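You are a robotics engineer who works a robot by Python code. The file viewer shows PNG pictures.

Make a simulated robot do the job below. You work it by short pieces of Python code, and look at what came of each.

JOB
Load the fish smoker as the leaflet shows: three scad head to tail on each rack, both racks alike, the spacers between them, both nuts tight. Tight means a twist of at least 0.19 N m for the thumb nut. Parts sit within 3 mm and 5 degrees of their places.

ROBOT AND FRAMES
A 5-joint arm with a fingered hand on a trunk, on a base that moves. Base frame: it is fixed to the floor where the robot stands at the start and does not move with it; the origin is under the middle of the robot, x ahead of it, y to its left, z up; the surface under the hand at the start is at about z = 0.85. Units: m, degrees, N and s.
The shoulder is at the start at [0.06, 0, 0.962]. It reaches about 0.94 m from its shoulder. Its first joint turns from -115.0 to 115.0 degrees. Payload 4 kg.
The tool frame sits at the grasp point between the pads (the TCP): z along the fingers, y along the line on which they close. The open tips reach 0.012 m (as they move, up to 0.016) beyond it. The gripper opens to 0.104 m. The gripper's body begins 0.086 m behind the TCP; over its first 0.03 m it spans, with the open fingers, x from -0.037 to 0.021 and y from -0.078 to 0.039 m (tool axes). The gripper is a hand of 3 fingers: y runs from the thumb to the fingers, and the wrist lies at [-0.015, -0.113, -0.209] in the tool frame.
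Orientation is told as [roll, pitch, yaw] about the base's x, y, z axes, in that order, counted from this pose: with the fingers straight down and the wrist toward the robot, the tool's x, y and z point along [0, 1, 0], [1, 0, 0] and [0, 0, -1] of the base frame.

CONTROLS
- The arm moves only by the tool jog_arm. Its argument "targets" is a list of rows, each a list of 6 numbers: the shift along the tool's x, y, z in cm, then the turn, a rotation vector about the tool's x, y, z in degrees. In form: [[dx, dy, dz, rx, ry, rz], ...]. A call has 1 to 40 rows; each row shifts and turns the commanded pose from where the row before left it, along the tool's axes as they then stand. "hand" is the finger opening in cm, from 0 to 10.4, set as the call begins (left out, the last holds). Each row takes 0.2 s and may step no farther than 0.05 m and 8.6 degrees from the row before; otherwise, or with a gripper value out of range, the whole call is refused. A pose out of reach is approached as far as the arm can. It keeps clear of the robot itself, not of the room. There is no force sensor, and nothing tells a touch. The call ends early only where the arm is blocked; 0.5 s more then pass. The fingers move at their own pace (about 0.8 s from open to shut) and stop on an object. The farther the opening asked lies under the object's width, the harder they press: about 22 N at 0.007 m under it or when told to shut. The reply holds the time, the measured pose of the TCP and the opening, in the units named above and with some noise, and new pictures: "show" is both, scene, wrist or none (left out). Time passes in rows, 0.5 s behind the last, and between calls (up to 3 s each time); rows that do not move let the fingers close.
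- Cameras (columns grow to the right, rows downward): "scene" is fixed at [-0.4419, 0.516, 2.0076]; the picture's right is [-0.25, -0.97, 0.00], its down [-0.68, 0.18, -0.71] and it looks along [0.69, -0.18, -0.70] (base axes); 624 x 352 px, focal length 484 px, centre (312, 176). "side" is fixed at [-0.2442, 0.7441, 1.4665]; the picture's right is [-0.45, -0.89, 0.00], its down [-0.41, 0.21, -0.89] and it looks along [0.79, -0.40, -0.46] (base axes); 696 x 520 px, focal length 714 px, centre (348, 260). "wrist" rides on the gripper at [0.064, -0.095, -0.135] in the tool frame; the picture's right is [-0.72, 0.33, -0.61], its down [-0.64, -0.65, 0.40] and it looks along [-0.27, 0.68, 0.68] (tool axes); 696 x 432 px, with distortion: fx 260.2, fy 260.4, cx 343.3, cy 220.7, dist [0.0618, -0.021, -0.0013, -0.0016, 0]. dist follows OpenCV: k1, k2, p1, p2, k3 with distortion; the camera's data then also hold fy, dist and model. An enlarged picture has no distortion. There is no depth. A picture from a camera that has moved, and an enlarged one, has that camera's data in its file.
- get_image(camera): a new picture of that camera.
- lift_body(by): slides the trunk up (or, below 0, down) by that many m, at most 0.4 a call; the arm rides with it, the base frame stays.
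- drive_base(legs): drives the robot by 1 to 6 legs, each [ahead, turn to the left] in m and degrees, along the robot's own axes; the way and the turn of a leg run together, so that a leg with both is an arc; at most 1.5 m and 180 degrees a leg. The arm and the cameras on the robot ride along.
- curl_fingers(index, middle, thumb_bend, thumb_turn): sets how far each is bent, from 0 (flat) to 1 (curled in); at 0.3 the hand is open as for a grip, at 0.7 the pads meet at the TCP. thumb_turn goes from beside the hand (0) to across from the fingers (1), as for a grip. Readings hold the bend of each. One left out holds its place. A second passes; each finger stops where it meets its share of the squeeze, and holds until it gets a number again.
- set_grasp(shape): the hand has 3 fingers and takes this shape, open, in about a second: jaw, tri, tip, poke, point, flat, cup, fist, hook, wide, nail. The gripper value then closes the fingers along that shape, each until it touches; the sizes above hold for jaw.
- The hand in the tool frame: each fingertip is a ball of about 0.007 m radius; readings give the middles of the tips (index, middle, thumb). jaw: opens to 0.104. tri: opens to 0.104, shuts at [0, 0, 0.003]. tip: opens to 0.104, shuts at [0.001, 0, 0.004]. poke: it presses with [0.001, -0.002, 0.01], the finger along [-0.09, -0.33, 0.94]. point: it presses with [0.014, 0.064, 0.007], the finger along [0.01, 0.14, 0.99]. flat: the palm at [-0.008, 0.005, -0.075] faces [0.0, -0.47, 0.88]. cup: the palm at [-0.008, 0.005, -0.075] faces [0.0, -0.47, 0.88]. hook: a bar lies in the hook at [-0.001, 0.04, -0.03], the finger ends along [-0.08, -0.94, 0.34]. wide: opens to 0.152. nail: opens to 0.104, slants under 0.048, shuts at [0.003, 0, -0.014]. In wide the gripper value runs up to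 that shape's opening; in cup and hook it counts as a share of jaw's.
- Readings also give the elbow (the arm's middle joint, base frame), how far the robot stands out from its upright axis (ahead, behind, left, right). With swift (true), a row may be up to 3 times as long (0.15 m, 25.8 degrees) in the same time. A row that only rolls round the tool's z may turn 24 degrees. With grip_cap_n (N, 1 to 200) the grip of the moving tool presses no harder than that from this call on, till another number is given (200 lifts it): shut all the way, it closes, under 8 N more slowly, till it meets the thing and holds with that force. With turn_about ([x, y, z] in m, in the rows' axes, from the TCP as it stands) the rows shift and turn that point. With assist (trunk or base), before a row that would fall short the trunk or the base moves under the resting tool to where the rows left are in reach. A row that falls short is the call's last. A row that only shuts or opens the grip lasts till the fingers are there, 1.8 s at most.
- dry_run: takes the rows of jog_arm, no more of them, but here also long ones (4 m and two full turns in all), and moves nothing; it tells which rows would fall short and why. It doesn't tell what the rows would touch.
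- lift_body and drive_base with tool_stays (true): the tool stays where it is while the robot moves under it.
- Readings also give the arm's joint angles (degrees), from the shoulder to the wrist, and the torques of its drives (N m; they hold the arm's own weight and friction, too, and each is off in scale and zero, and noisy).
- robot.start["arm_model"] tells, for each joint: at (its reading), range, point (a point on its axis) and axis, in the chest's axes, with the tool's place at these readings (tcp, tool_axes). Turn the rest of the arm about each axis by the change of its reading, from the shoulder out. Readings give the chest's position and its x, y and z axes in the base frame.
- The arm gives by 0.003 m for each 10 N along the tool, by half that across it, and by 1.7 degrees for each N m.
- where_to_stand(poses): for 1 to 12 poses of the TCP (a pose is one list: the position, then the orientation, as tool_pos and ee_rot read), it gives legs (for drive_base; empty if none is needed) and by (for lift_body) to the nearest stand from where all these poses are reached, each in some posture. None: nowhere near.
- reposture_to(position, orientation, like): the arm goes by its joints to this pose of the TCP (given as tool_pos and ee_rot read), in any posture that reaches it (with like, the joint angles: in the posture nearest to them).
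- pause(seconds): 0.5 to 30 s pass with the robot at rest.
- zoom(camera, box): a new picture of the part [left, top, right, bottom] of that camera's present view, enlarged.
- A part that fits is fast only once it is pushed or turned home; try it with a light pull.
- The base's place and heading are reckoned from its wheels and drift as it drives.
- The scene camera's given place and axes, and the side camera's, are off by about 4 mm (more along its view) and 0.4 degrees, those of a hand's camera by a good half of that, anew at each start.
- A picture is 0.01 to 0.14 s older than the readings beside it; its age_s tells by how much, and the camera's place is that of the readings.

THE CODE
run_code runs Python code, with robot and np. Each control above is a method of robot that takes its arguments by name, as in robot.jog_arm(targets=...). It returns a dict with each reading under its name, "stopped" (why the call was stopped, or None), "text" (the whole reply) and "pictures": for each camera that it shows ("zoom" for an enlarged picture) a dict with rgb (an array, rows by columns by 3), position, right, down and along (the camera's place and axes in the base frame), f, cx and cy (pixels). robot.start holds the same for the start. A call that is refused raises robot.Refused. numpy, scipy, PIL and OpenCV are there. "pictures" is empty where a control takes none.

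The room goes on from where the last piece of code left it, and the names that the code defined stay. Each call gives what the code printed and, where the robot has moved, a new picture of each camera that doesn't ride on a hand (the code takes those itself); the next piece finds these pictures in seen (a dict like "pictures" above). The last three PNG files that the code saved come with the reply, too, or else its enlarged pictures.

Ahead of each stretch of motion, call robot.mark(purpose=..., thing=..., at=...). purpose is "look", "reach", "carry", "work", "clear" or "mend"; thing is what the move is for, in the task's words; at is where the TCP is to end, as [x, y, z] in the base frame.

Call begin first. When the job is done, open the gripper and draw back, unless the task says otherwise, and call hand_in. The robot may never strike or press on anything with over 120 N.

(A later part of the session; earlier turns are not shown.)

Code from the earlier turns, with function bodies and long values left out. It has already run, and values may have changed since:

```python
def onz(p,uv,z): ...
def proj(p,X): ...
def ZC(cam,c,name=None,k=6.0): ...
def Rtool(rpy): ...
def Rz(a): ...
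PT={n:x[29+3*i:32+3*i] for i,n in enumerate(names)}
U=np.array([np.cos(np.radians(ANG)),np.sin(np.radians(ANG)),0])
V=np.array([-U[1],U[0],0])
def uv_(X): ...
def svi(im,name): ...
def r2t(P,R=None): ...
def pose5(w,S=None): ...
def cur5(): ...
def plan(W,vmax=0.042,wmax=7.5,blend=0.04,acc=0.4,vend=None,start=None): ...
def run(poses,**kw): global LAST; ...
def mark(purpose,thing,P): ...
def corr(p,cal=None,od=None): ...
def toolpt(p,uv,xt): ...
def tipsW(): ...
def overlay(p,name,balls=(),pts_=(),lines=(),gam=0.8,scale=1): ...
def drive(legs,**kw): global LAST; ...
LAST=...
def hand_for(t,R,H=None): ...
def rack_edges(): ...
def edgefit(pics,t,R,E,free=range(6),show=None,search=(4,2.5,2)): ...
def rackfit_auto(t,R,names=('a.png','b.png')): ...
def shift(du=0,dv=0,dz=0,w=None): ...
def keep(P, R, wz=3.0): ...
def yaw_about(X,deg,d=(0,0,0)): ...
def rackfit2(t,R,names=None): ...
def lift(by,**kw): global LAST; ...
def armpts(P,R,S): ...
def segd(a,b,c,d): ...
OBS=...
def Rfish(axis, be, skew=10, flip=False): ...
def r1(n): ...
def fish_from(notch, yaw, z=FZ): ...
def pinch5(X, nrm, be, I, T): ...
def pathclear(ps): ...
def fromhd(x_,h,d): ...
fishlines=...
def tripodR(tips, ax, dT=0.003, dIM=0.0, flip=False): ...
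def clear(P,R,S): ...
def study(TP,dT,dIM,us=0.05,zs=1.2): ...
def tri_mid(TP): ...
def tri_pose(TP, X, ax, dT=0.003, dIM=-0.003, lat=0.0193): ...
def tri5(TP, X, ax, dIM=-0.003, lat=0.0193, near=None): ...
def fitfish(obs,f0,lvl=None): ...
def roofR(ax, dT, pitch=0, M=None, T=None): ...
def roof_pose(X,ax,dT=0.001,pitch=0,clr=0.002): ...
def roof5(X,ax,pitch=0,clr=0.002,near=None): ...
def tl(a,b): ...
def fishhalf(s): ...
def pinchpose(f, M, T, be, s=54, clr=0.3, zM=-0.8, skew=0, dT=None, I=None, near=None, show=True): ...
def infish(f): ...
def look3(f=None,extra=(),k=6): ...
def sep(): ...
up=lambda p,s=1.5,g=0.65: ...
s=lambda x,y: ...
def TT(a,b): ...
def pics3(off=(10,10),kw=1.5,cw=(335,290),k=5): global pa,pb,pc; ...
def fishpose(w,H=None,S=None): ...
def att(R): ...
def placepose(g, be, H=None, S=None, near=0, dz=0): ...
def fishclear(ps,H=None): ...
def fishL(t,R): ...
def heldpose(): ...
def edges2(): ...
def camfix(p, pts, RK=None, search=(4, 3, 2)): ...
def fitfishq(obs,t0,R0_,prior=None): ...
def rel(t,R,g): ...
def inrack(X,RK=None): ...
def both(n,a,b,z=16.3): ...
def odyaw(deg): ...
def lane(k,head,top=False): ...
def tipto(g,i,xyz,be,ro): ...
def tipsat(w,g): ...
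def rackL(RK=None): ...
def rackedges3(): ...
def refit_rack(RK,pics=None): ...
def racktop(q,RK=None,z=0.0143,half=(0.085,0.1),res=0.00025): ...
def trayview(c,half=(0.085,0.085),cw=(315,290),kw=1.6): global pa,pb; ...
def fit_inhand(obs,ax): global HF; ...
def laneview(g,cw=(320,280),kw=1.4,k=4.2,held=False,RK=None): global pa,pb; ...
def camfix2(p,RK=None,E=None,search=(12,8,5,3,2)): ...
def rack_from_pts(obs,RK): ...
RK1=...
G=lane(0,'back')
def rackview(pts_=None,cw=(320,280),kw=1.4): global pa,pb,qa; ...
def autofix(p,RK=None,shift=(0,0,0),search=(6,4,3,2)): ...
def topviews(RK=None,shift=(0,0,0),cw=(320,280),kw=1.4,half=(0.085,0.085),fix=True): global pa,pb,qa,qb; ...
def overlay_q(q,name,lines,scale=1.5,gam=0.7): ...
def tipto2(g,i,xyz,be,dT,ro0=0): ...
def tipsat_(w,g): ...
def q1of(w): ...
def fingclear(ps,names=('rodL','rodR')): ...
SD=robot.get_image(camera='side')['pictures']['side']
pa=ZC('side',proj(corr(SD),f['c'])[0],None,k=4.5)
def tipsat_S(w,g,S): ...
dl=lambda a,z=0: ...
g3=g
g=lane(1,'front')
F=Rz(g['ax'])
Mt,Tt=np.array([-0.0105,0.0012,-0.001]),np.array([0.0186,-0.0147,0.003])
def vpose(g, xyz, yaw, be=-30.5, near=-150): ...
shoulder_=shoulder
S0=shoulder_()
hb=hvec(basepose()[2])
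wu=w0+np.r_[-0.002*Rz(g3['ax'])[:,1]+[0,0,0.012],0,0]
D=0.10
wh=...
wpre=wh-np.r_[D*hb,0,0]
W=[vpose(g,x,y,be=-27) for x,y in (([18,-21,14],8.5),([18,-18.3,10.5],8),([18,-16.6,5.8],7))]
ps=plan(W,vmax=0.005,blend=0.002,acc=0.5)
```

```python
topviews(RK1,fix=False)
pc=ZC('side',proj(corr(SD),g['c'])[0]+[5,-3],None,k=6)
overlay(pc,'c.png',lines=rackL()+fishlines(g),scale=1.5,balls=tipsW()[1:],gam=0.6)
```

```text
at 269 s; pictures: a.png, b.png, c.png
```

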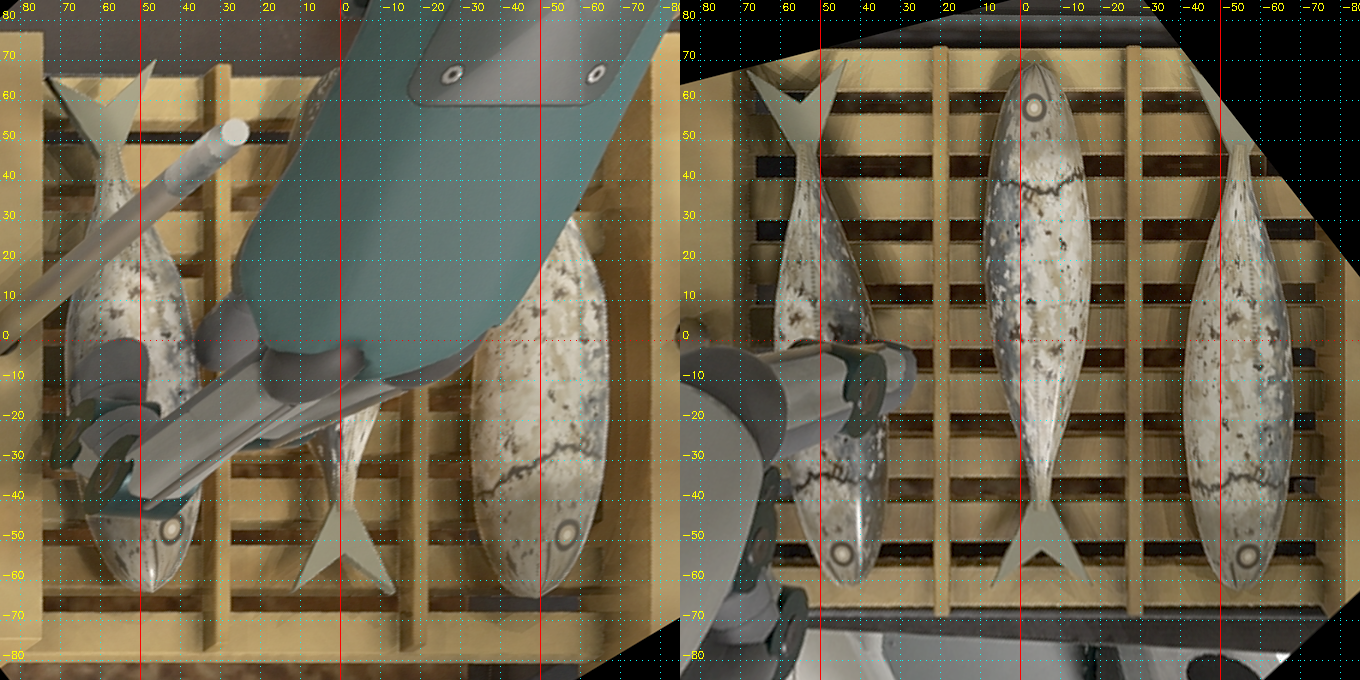

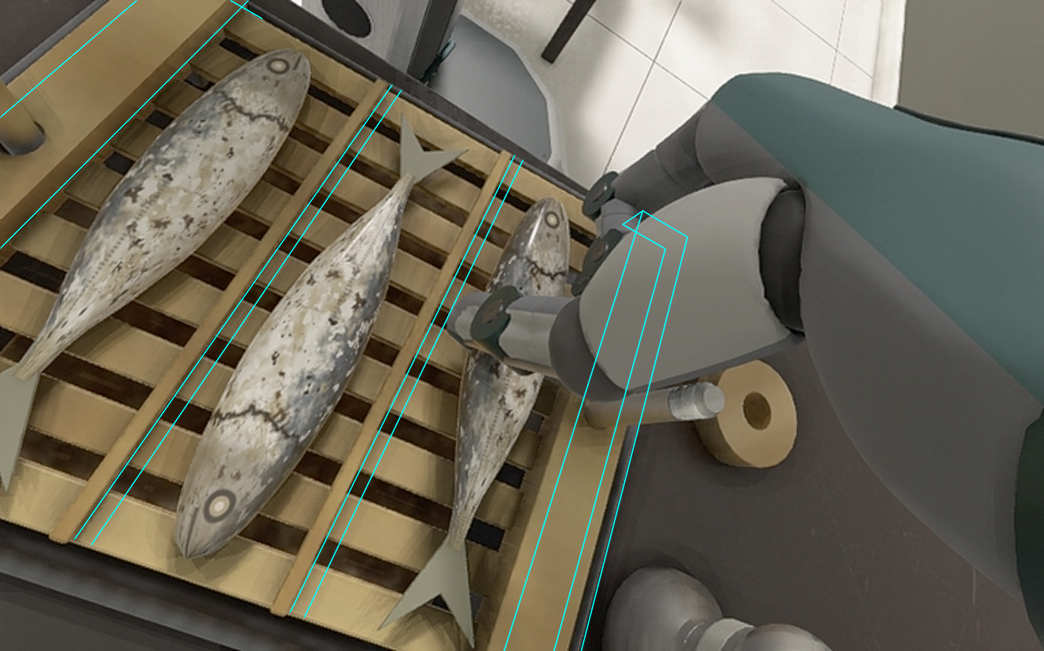

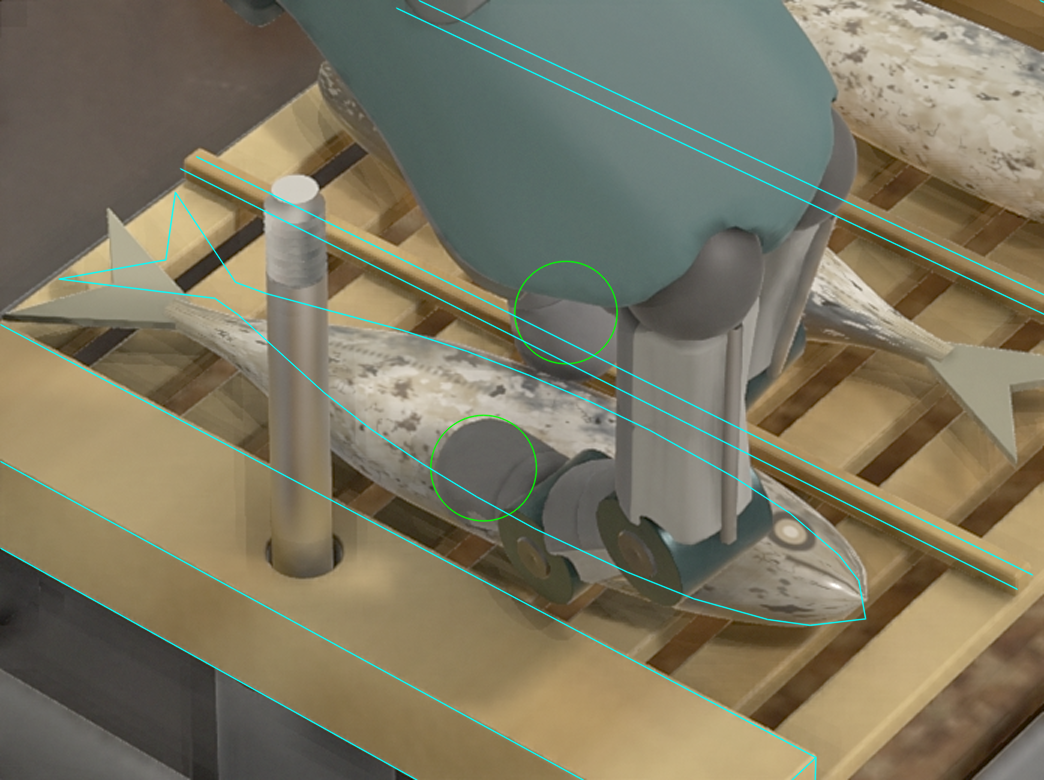

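```python
X=g['c']+F@[0.02,-0.004,0.008];L_=F[:,1];A_=F[:,0]
dl=lambda a,l,z=0:((a*A_+l*L_)@U,(a*A_+l*L_)@V,z)
w1=yaw_about(X,-6.5,dl(0.001,0.0028,0.0005));print(tipsat(cur5(),g)[1:].tolist(),tipsat(w1,g)[1:].tolist())
ps=plan([w1],vmax=0.003,wmax=2.5,acc=0.6);print(len(ps));pathclear(ps)
mark('mend','scad 2',w1)
run(ps);sep();print(infish(g))
topviews(RK1,fix=False)
pc=ZC('side',proj(corr(SD),g['c'])[0]+[5,-3],None,k=5)
overlay(pc,'c.png',lines=rackL()+fishlines(g),scale=1.5,balls=tipsW()[1:],gam=0.6)
```

```text
[[16.1, -16.5, 8.3], [6.2, 14.3, 10.0]] [[15.7, -13.3, 8.3], [9.3, 18.3, 11.8]]
5
clearance (0.016, 'flange', 'pinhead', 'D', 0.564, 'q6', 74) max D 0.564 q6 74 74
t 270.1 stopped None | true [0.356  0.4264 0.9035] uv [0.4905 0.2607] rpy [  12.4   12.4 -167.4] | err mm [ 1.7 -2.   1.7] deg [0.  0.3 0.2]
   w 0.0478 bend [1.0, 0.7, 0.68, 0.91] tips [[0.0058, -0.0048, -0.0586], [-0.0122, 0.0076, 0.0024], [0.0192, -0.0146, 0.0028]] q [  76.6   54.7   84.3   68.1 -152.4] tq [ -3.02 -16.46  -3.82   0.12   0.1 ] trunk [-0.714, 0.276]
   sep 38.5 tips [[5.8, -4.8, -58.6], [-12.2, 7.6, 2.4], [19.2, -14.6, 2.8]] tq [ -3.02 -16.46  -3.82   0.12   0.1 ]
[[ 24.5  -8.9  67.1]
 [ 22.1 -12.9   2.5]
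 [  8.7  21.4  13.5]]
at 270 s; pictures: scene, side, a.png, b.png, c.png
```

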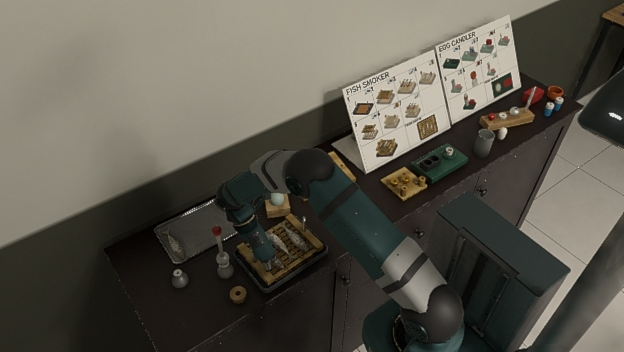

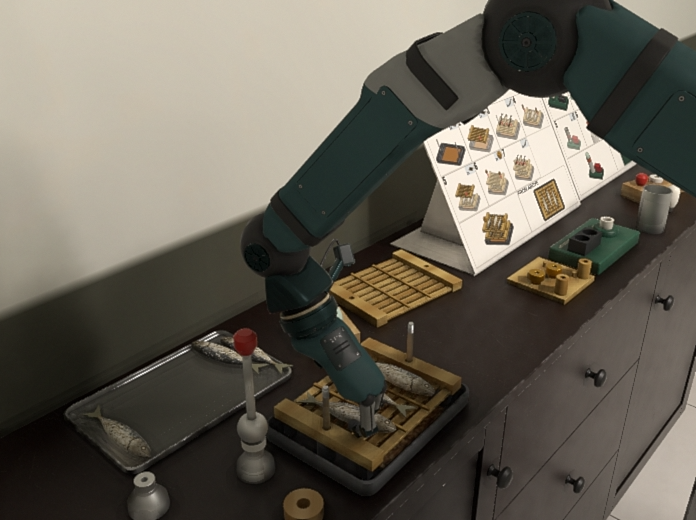

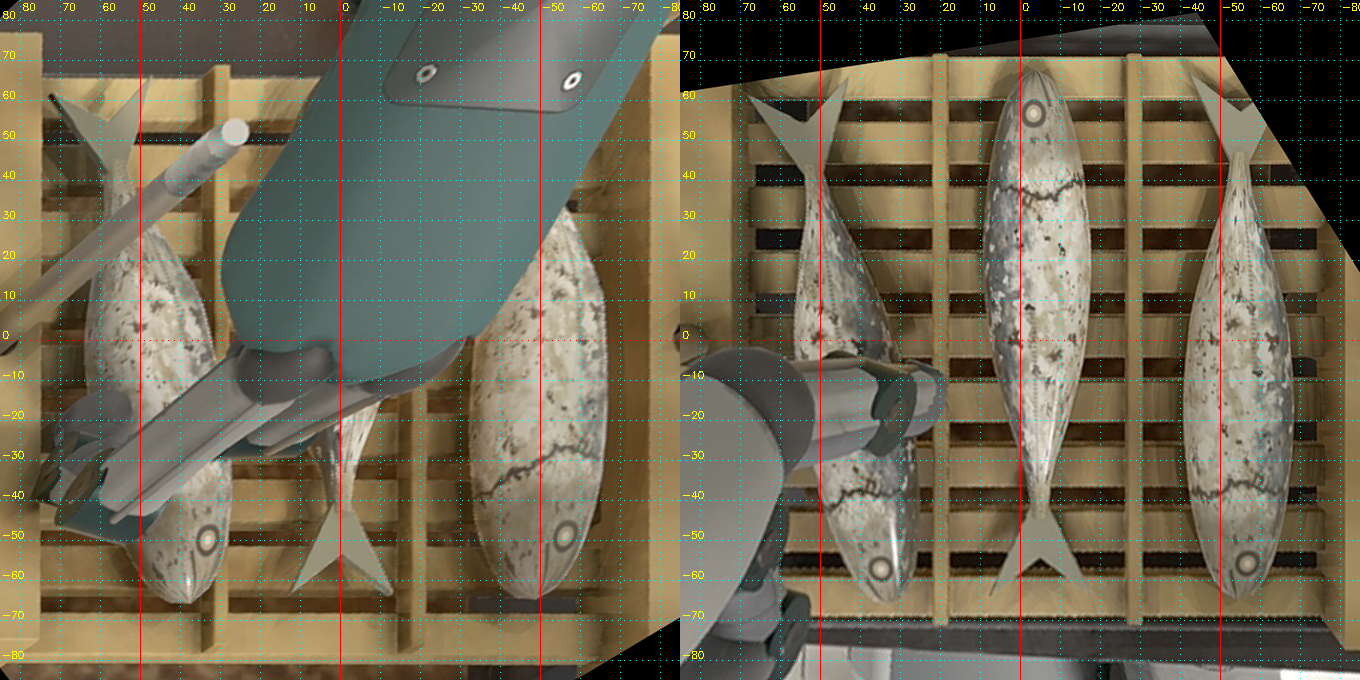

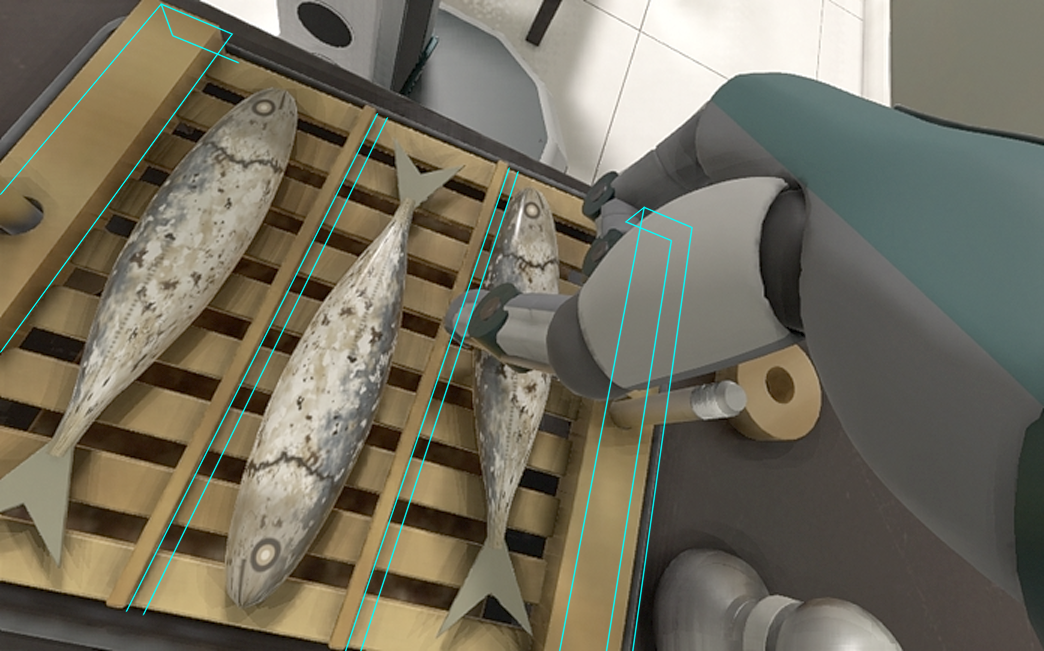

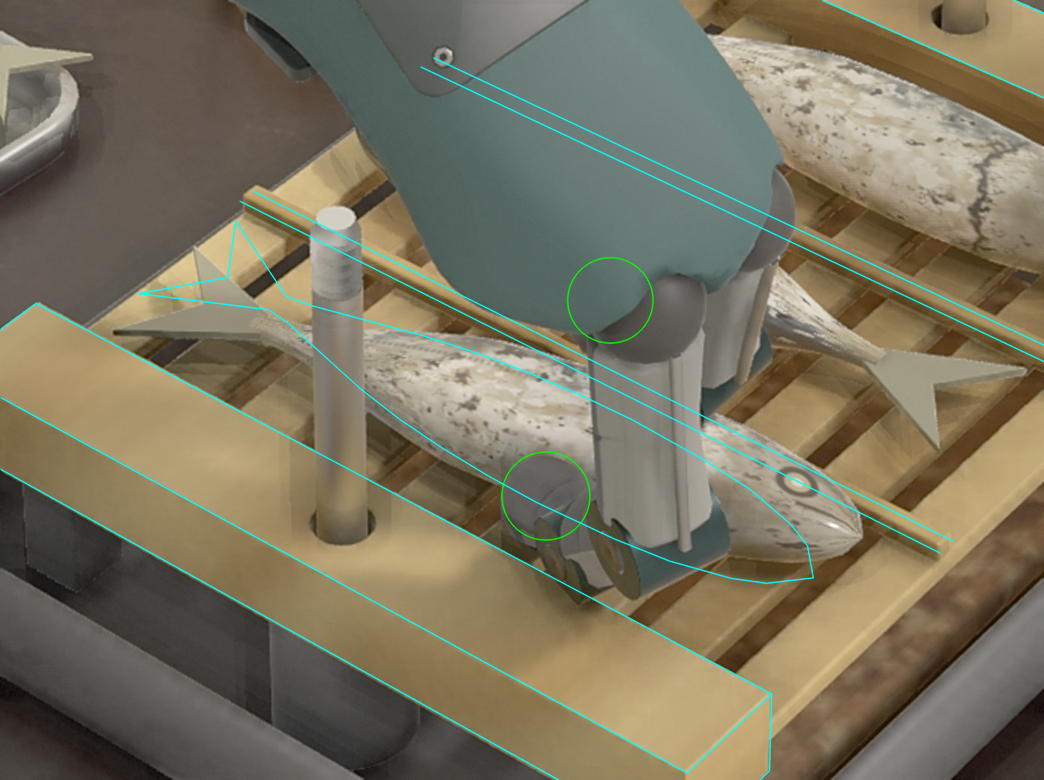

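```python
Pm,Rm=r2t(np.array(LAST['tool_pos']),Rtool(LAST['ee_rot']))
for n,uv,xt in (('hinge2',s(558,562),-0.0195),('hinge1',s(615,562),-0.0205),('knuckle',s(655,320),-0.013),('tip',s(545,497),-0.0122)):
    X=toolpt(pc,uv,xt);print(n,(1000*X).round(1),((Pm+Rm@X-g['c'])@F*1000).round(1))
print((F.T@Rm).round(2))
```

```text
hinge2 [-19.5  20.   -1.1] [ 32.6 -23.3   1.6]
hinge1 [-20.5  35.9 -22.2] [ 50.9 -32.9  18.1]
knuckle [-13.   37.7 -81.8] [ 64.1 -41.3  76.2]
tip [-12.2   7.5   3. ] [ 21.8 -12.8   2. ]
[[ 0.25  0.95 -0.16]
 [ 0.94 -0.21  0.25]
 [ 0.21 -0.21 -0.95]]
at 270 s; pictures: none, as the robot has not moved
```

```python
Dp=np.array([-0.011,0.014,0.0])
def ptto(g,pt,xyz,be,ro):
    X=g['c']+Rz(g['ax'])@np.array(xyz)/1000;P=X.copy()
    for k in range(5): P=X-pose5(np.r_[P,be,ro])[1]@pt
    return np.r_[P,be,ro]
def ptsat(w,g,pts):
    P,R=pose5(w);return ((P+np.array(pts)@R.T-g['c'])@Rz(g['ax'])*1000).round(1).tolist()
w0=cur5();print(w0,ptsat(w0,g,[Dp,Mt,Tt]))
ro=-146
W=[w0+np.r_[0.0*L_+[0,0,0.016],0,0]]+[ptto(g,Dp,x,-27,ro) for x in ([42,31,21],[42,31,2],[42,21.5,2])]
for w in W: print(ptsat(w,g,[Dp,Mt,Tt,[0.006,0.0295,-0.025]]))
ps=plan(W[:3],vmax=0.014,blend=0.006,acc=0.4,vend=0.3)+plan([W[3]],vmax=0.0025,acc=0.6,start=W[2]);pathclear(ps);fingclear(ps);print(len(ps))
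for P,R in ps: print(((P+R@Dp-g['c'])@F*1000).round(1),end=' ')
```

```text
[   0.3543    0.4284    0.9018  -26.7749 -151.955 ] [[29.5, -16.3, 1.9], [17.6, -13.4, 5.7], [9.2, 18.4, 11.6]]
[[29.5, -16.3, 17.9], [17.6, -13.4, 21.7], [9.2, 18.4, 27.6], [52.7, -10.0, 41.9]]
[[42.0, 31.0, 21.0], [30.8, 35.9, 25.1], [28.5, 68.4, 32.5], [65.9, 31.8, 45.1]]
[[42.0, 31.0, 2.0], [30.8, 35.9, 6.1], [28.5, 68.4, 13.5], [65.9, 31.8, 26.1]]
[[42.0, 21.5, 2.0], [30.7, 26.1, 6.1], [27.7, 58.6, 13.5], [65.9, 22.8, 26.1]]
clearance (0.016, 'flange', 'pinhead', 'D', 0.564, 'q6', 74) max D 0.564 q6 72 75
finger clearance [(0.0196, 'Mtip'), (0.0203, 'Imid'), (0.0232, 'Mmid')]
15
[ 29.5 -16.3   4.9] [ 29.5 -16.3  13. ] [31.9 -7.4 18.5] [35.2  4.9 19.3] [38.4 17.3 20.1] [41.6 29.3 19.8] [42.  31.  10.4] [42.  31.   4.3] [42. 31.  2.] [42.  30.3  2. ] [42.  28.5  2. ] [42.  26.2  2. ] [42. 24.  2.] [42.  22.2  2. ] [42.  21.5  2. ]
at 270 s; pictures: none, as the robot has not moved
```

```python
W=[w0+np.r_[0.0*L_+[0,0,0.02],0,0]]+[ptto(g,Dp,x,-27,ro) for x in ([42,32,23],[42,32,2.2],[42,22.3,2.2])]
ps=plan(W[:3],vmax=0.014,blend=0.006,acc=0.4,vend=0.3)+plan([W[3]],vmax=0.0025,acc=0.6,start=W[2])
mark('mend','scad 2',W[-1])
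run(ps);sep();print(infish(g))
topviews(RK1,fix=False)
pc=ZC('side',proj(corr(SD),g['c'])[0]+[5,-3],None,k=5)
overlay(pc,'c.png',lines=rackL()+fishlines(g),scale=1.5,balls=tipsW()[1:],gam=0.6)
```

```text
t 273.4 stopped None | true [0.3566 0.3855 0.9033] uv [0.4756 0.2226] rpy [  15.3   13.4 -176.8] | err mm [-0.9 -0.5  0.5] deg [-0.2  0.2 -0.3]
   w 0.0473 bend [1.0, 0.69, 0.68, 0.92] tips [[0.0058, -0.0048, -0.0586], [-0.0126, 0.0105, 0.0027], [0.0183, -0.0139, 0.0032]] q [  80.8   53.1   88.1   66.  -145.7] tq [ -3.56 -17.69  -4.79   0.16  -0.05] trunk [-0.714, 0.276]
   sep 39.4 tips [[5.8, -4.8, -58.6], [-12.6, 10.5, 2.7], [18.3, -13.9, 3.2]] tq [ -3.56 -17.69  -4.79   0.16  -0.05]
[[39.4 24.6 66.4]
 [38.9 23.1  0.6]
 [29.5 59.  13.7]]
at 273 s; pictures: scene, side, a.png, b.png, c.png
```

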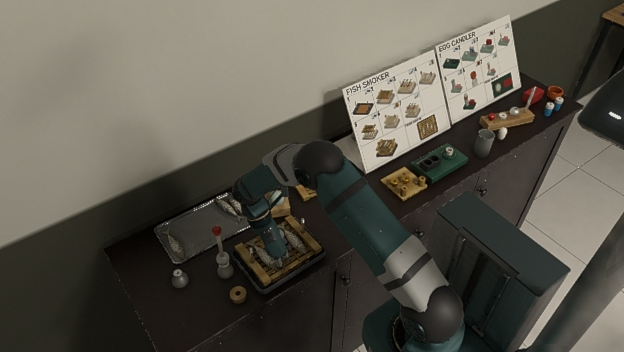

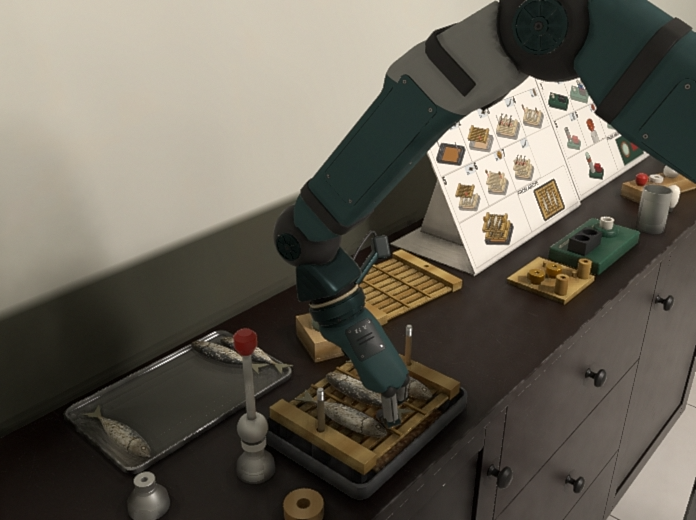

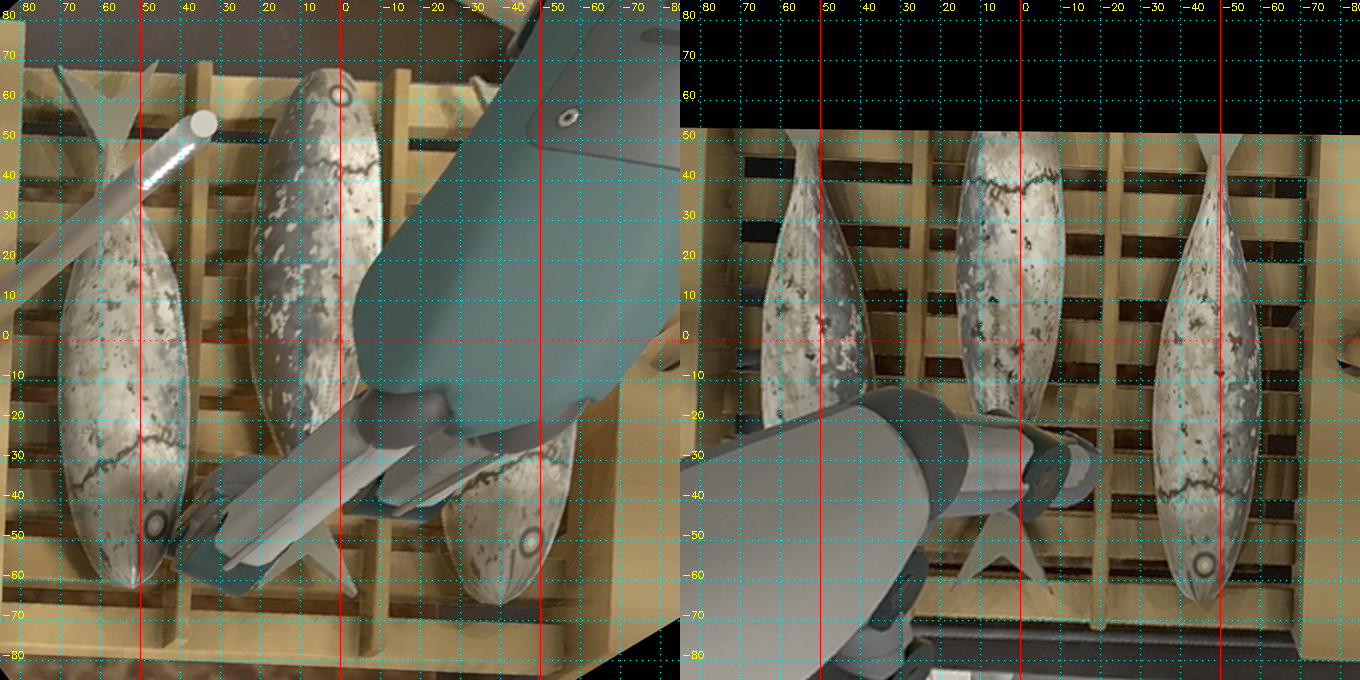

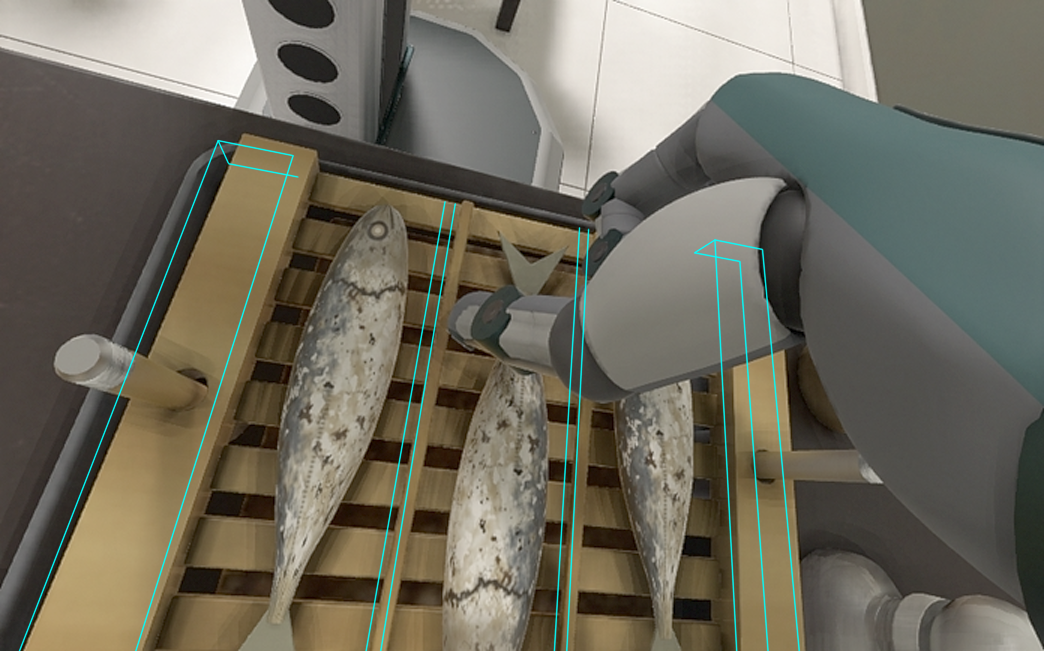

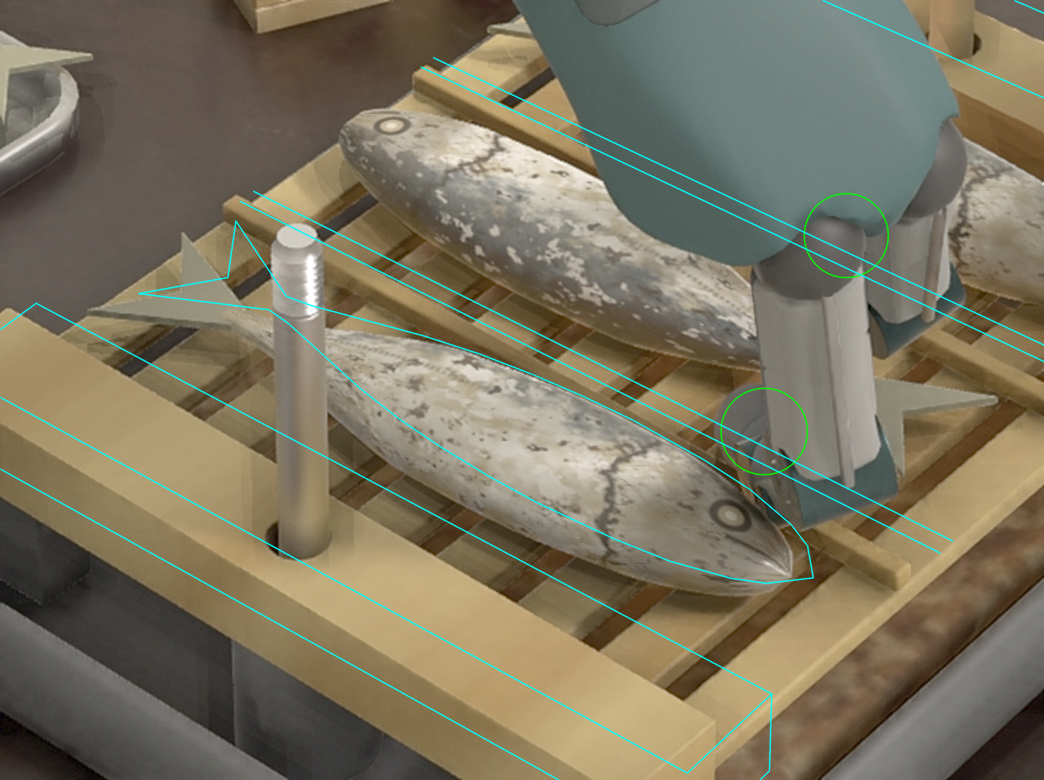

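```python
RK1_old=RK1
pa=ZC('side',proj(corr(SD),RK1[0])[0]+[-5,-8],None,k=4.0);svi(up(pa),'c.png')
t0=RK1[0]+0.0065*RK1[1][:,1];R0r=Rz(-1.5)@RK1[1]
RKn=refit_rack((t0,R0r));print(uv_(RKn[0]),inrack(RKn[0]))
overlay(pa,'b.png',lines=rackL(RKn),scale=1.5)
qa=corr(pa);im=racktop(qa,RKn,half=(0.085,0.085))
for k in (-1,0,1): im[:,int(round((0.085-0.05*k)/0.00025))]=(255,0,0)
svi(im,'a.png')
```

```text
edges 292 median 0.5 t [0.3906 0.3946 0.8802] yaw,far-down,left-up [22.45 -0.03  0.01]
[0.5106 0.2182 0.8802] [-0.1  7.1 -0. ]
at 273 s; pictures: c.png, b.png, a.png
```

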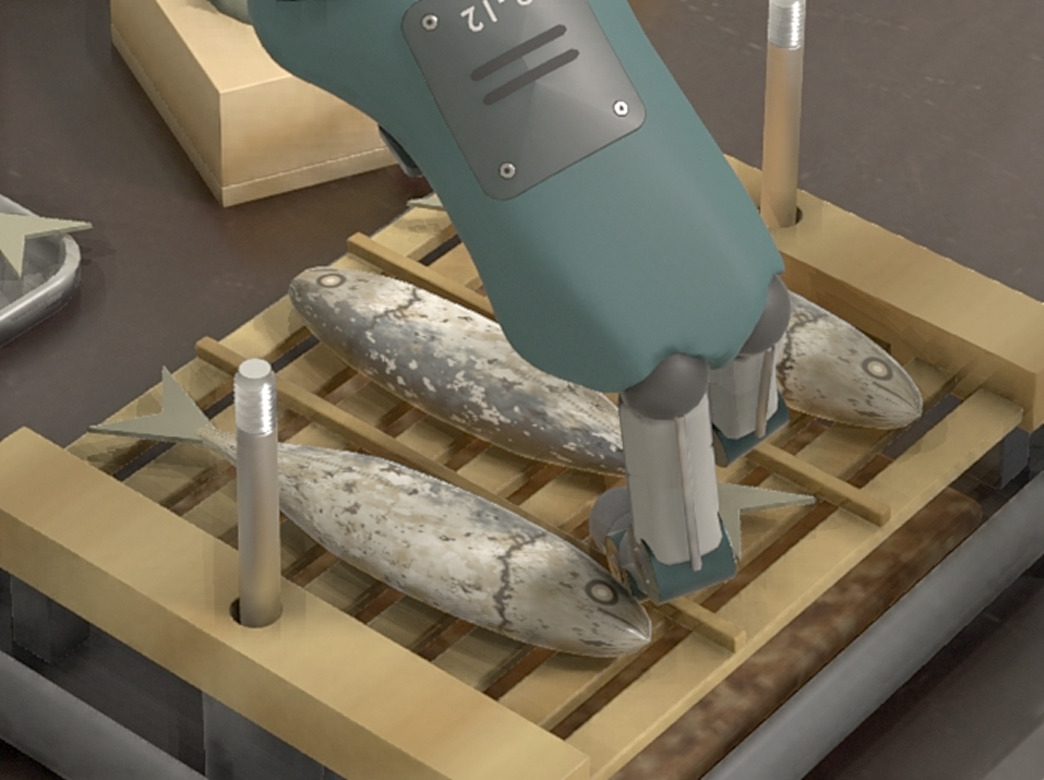

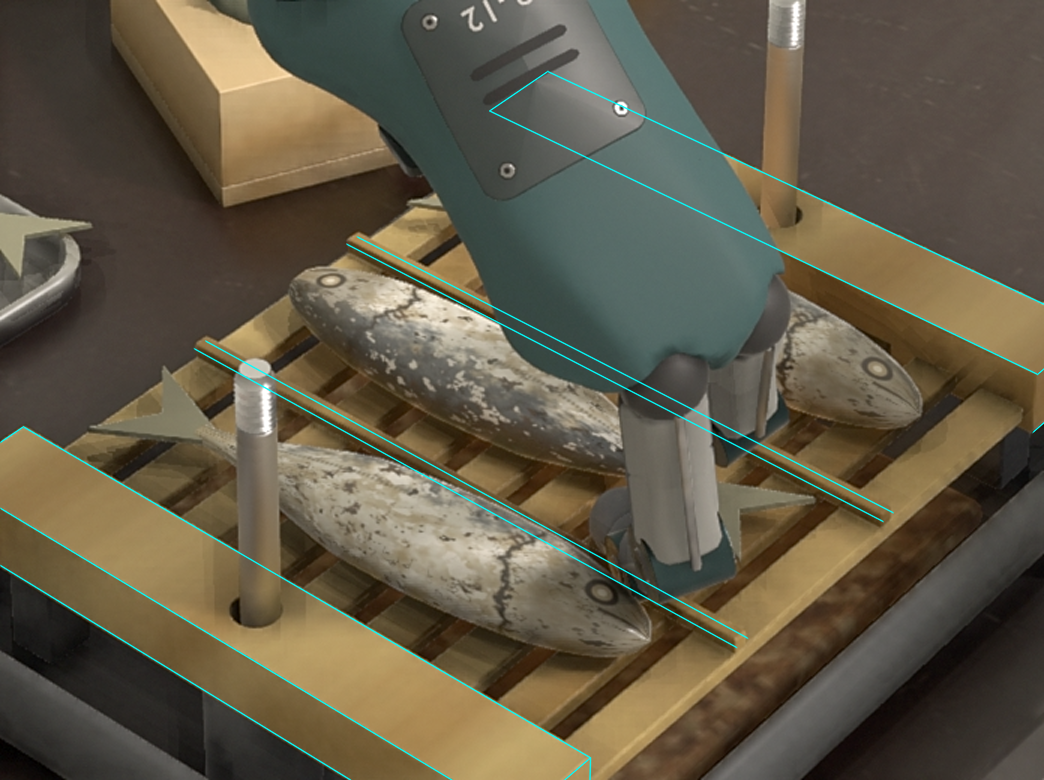

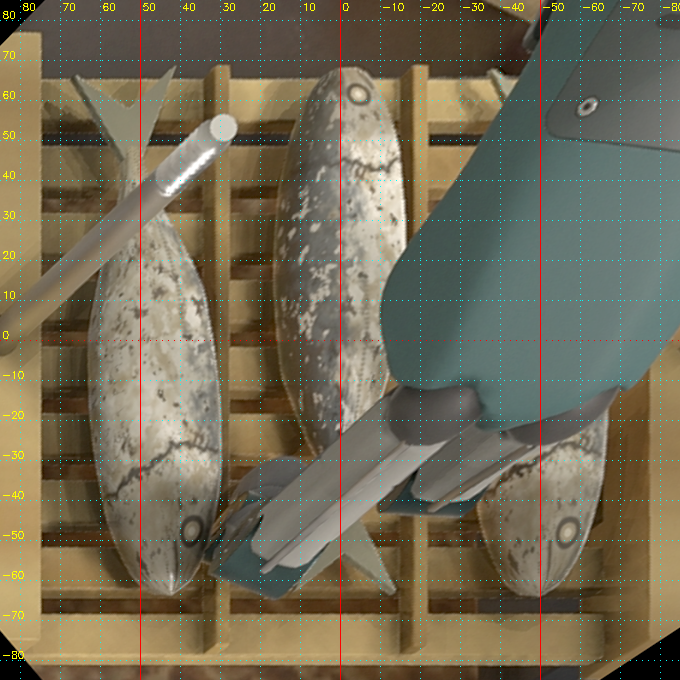

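```python
def setrack(RKn):
    global RK1,G
    Q=RKn[1]@RK1[1].T;T=lambda X:RKn[0]+Q@(np.array(X)-RK1[0])
    for k in ('rodL','rodR'):
        PT[k]=T(PT[k]);OBS[k]=(T(OBS[k][0]),T(OBS[k][1]),OBS[k][2])
    RK1=RKn;G=lane(0,'back')
setrack(RKn);g=lane(1,'front');F=Rz(g['ax']);L_=F[:,1];A_=F[:,0]
for k,uv in (('rodL',s(254,369)),): print(k,(1000*uv_(onz(qa,uv,PT[k][2])-PT[k])).round(1),uv_(PT[k]))
Dp=np.array([-0.012,0.0225,-0.0015]);Mn=LAST['fingertips'][1]
w0=cur5();print(ptsat(w0,g,[Dp,Mn,Tt]))
ro=-145
W=[w0+np.r_[0.003*L_+[0,0,0.002],0,0]]+[ptto(g,Dp,x,-27,ro) for x in ([44,30,7.5],[24,29.5,7.5],[24,22.3,7.5])]
for w in W: print(ptsat(w,g,[Dp,Mn,Tt]))
```

```text
rodL [-1.3 -0.6  0. ] [0.5106 0.3052 0.9552]
[[50.3, 27.0, 1.4], [38.5, 31.7, 0.1], [27.0, 67.6, 13.7]]
[[50.2, 29.9, 3.4], [38.4, 34.6, 2.1], [27.1, 70.6, 15.7]]
[[44.0, 30.0, 7.5], [32.3, 34.9, 6.3], [21.7, 71.0, 20.2]]
[[24.0, 29.5, 7.5], [12.3, 34.5, 6.3], [1.9, 70.6, 20.2]]
[[24.0, 22.3, 7.5], [12.3, 27.1, 6.3], [1.2, 63.1, 20.2]]
at 273 s; pictures: none, as the robot has not moved
```

```python
W=[w0+np.r_[0.002*L_+[0,0,0.002],0,0]]+[ptto(g,Dp,x,-27,ro) for x in ([45,29,7.7],[24,28.3,7.7],[24,22.3,7.7])]
ps=plan(W[:3],vmax=0.008,blend=0.003,acc=0.5,vend=0.4)+plan([W[3]],vmax=0.002,acc=0.7,start=W[2]);print(len(ps))
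mark('mend','scad 2',W[-1])
run(ps);sep();print(infish(g))
topviews(RK1,fix=False,cw=(320,290),kw=1.25)
pc=ZC('side',proj(corr(SD),g['c'])[0]+[5,-3],None,k=5)
overlay(pc,'c.png',lines=rackL()+fishlines(g),scale=1.5,balls=tipsW()[1:],gam=0.6)
```

```text
11
t 275.8 stopped None | true [0.3798 0.3979 0.9094] uv [0.5018 0.2253] rpy [  15.6   13.9 -177.5] | err mm [-0.  -2.3  0.1] deg [-0.  -0.1 -0.3]
   w 0.0472 bend [1.0, 0.64, 0.68, 0.92] tips [[0.0058, -0.0048, -0.0586], [-0.0137, 0.0131, 0.005], [0.0183, -0.0139, 0.0032]] q [  80.7   55.6   81.3   70.1 -144.9] tq [ -0.52 -18.26  -4.82   0.66   0.15] trunk [-0.714, 0.276]
   sep 41.9 tips [[5.8, -4.8, -58.6], [-13.7, 13.1, 5.0], [18.3, -13.9, 3.2]] tq [ -0.52 -18.26  -4.82   0.66   0.15]
[[14.  30.2 72.3]
 [14.8 28.1  3.5]
 [ 2.8 64.7 20. ]]
at 276 s; pictures: scene, side, a.png, b.png, c.png
```

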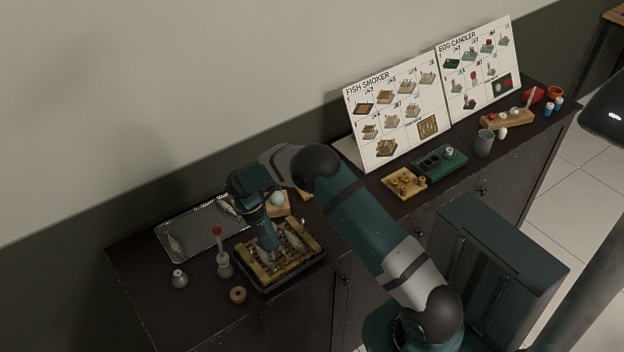

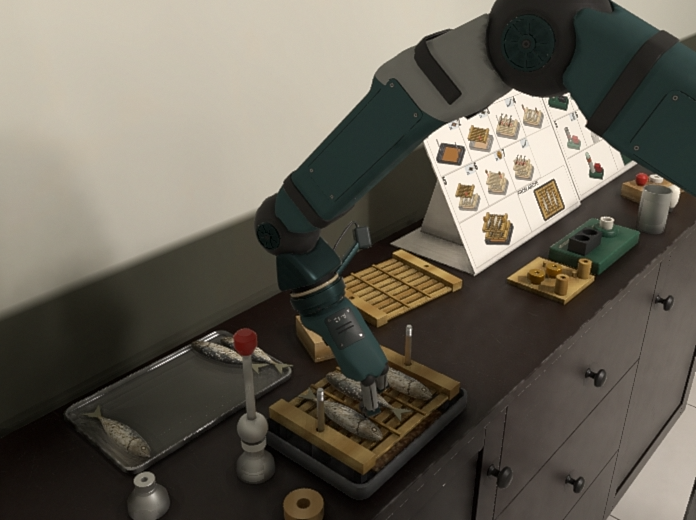

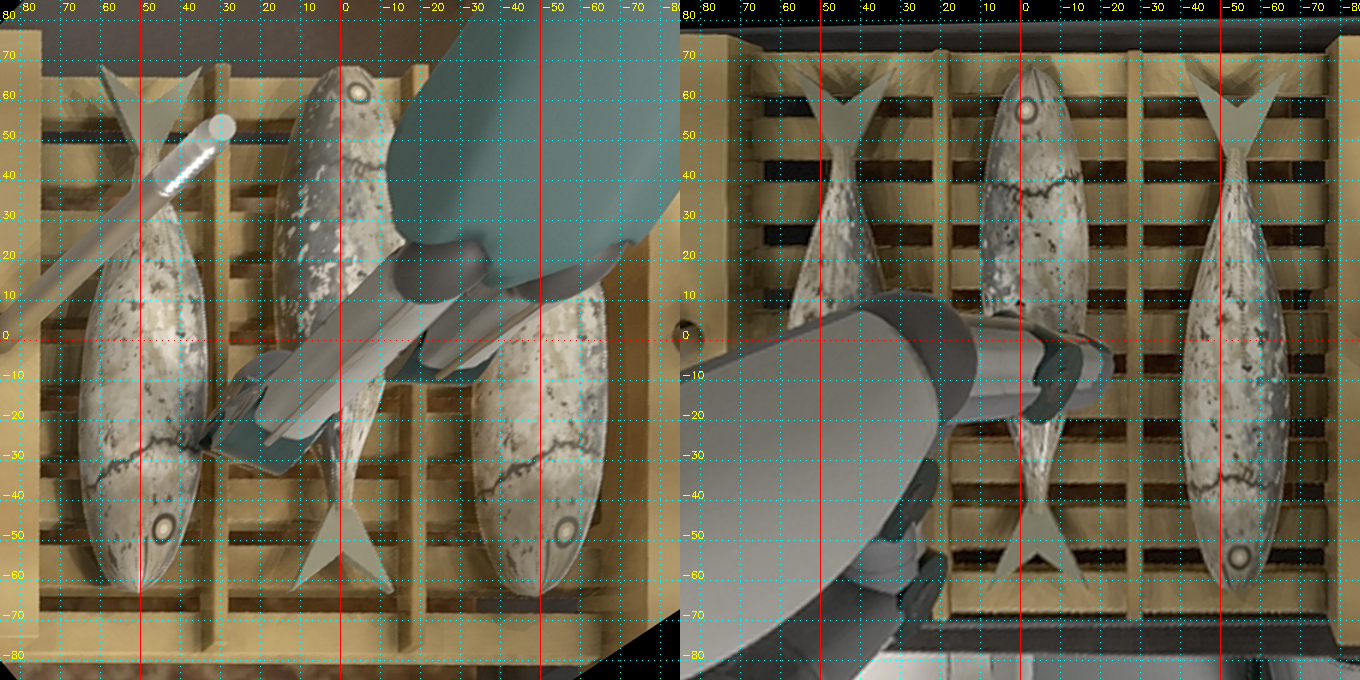

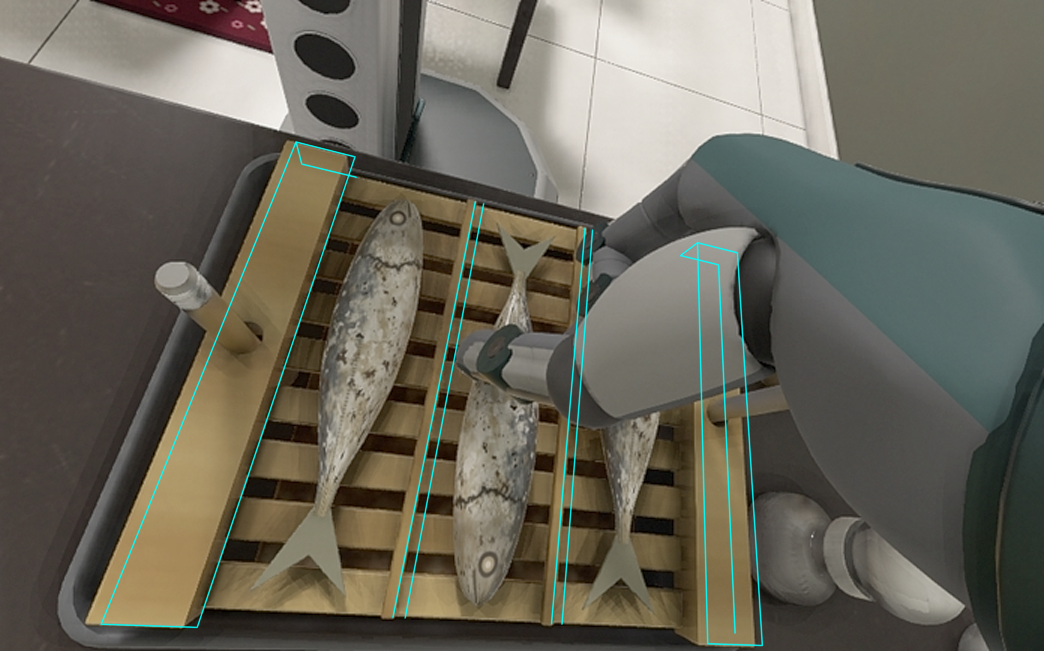

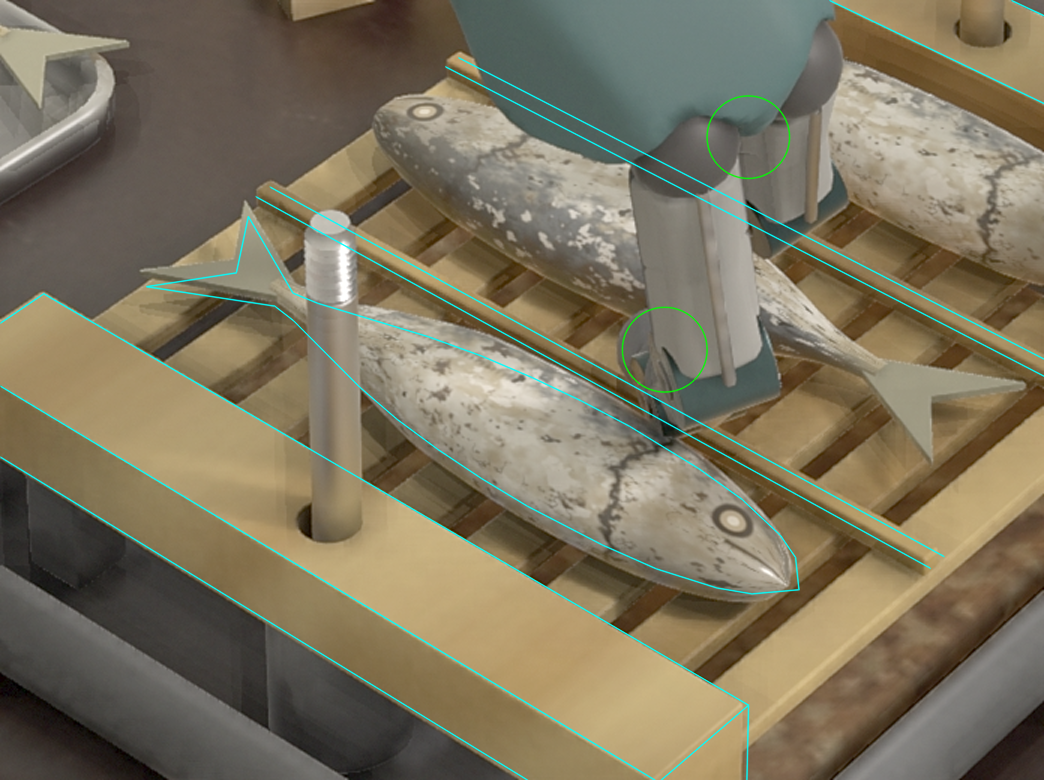

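```python
RKn=refit_rack(RK1);print(inrack(RKn[0]));setrack(RKn)
pb=ZC('wrist',(290,292),None,k=1.55);svi(up(pb),'b.png')
pa=ZC('side',proj(corr(SD),RK1[0]+RK1[1]@[0.055,0.0,0.014])[0],None,k=6);svi(up(pa),'a.png')
pc=ZC('side',proj(corr(SD),RK1[0]+RK1[1]@[-0.055,0.0,0.014])[0],None,k=6);svi(up(pc),'c.png')
```

```text
edges 301 median 0.51 t [0.3908 0.395  0.8802] yaw,far-down,left-up [22.22 -0.03  0.01]
[ 0.3  0.2 -0. ]
at 276 s; pictures: b.png, a.png, c.png
```

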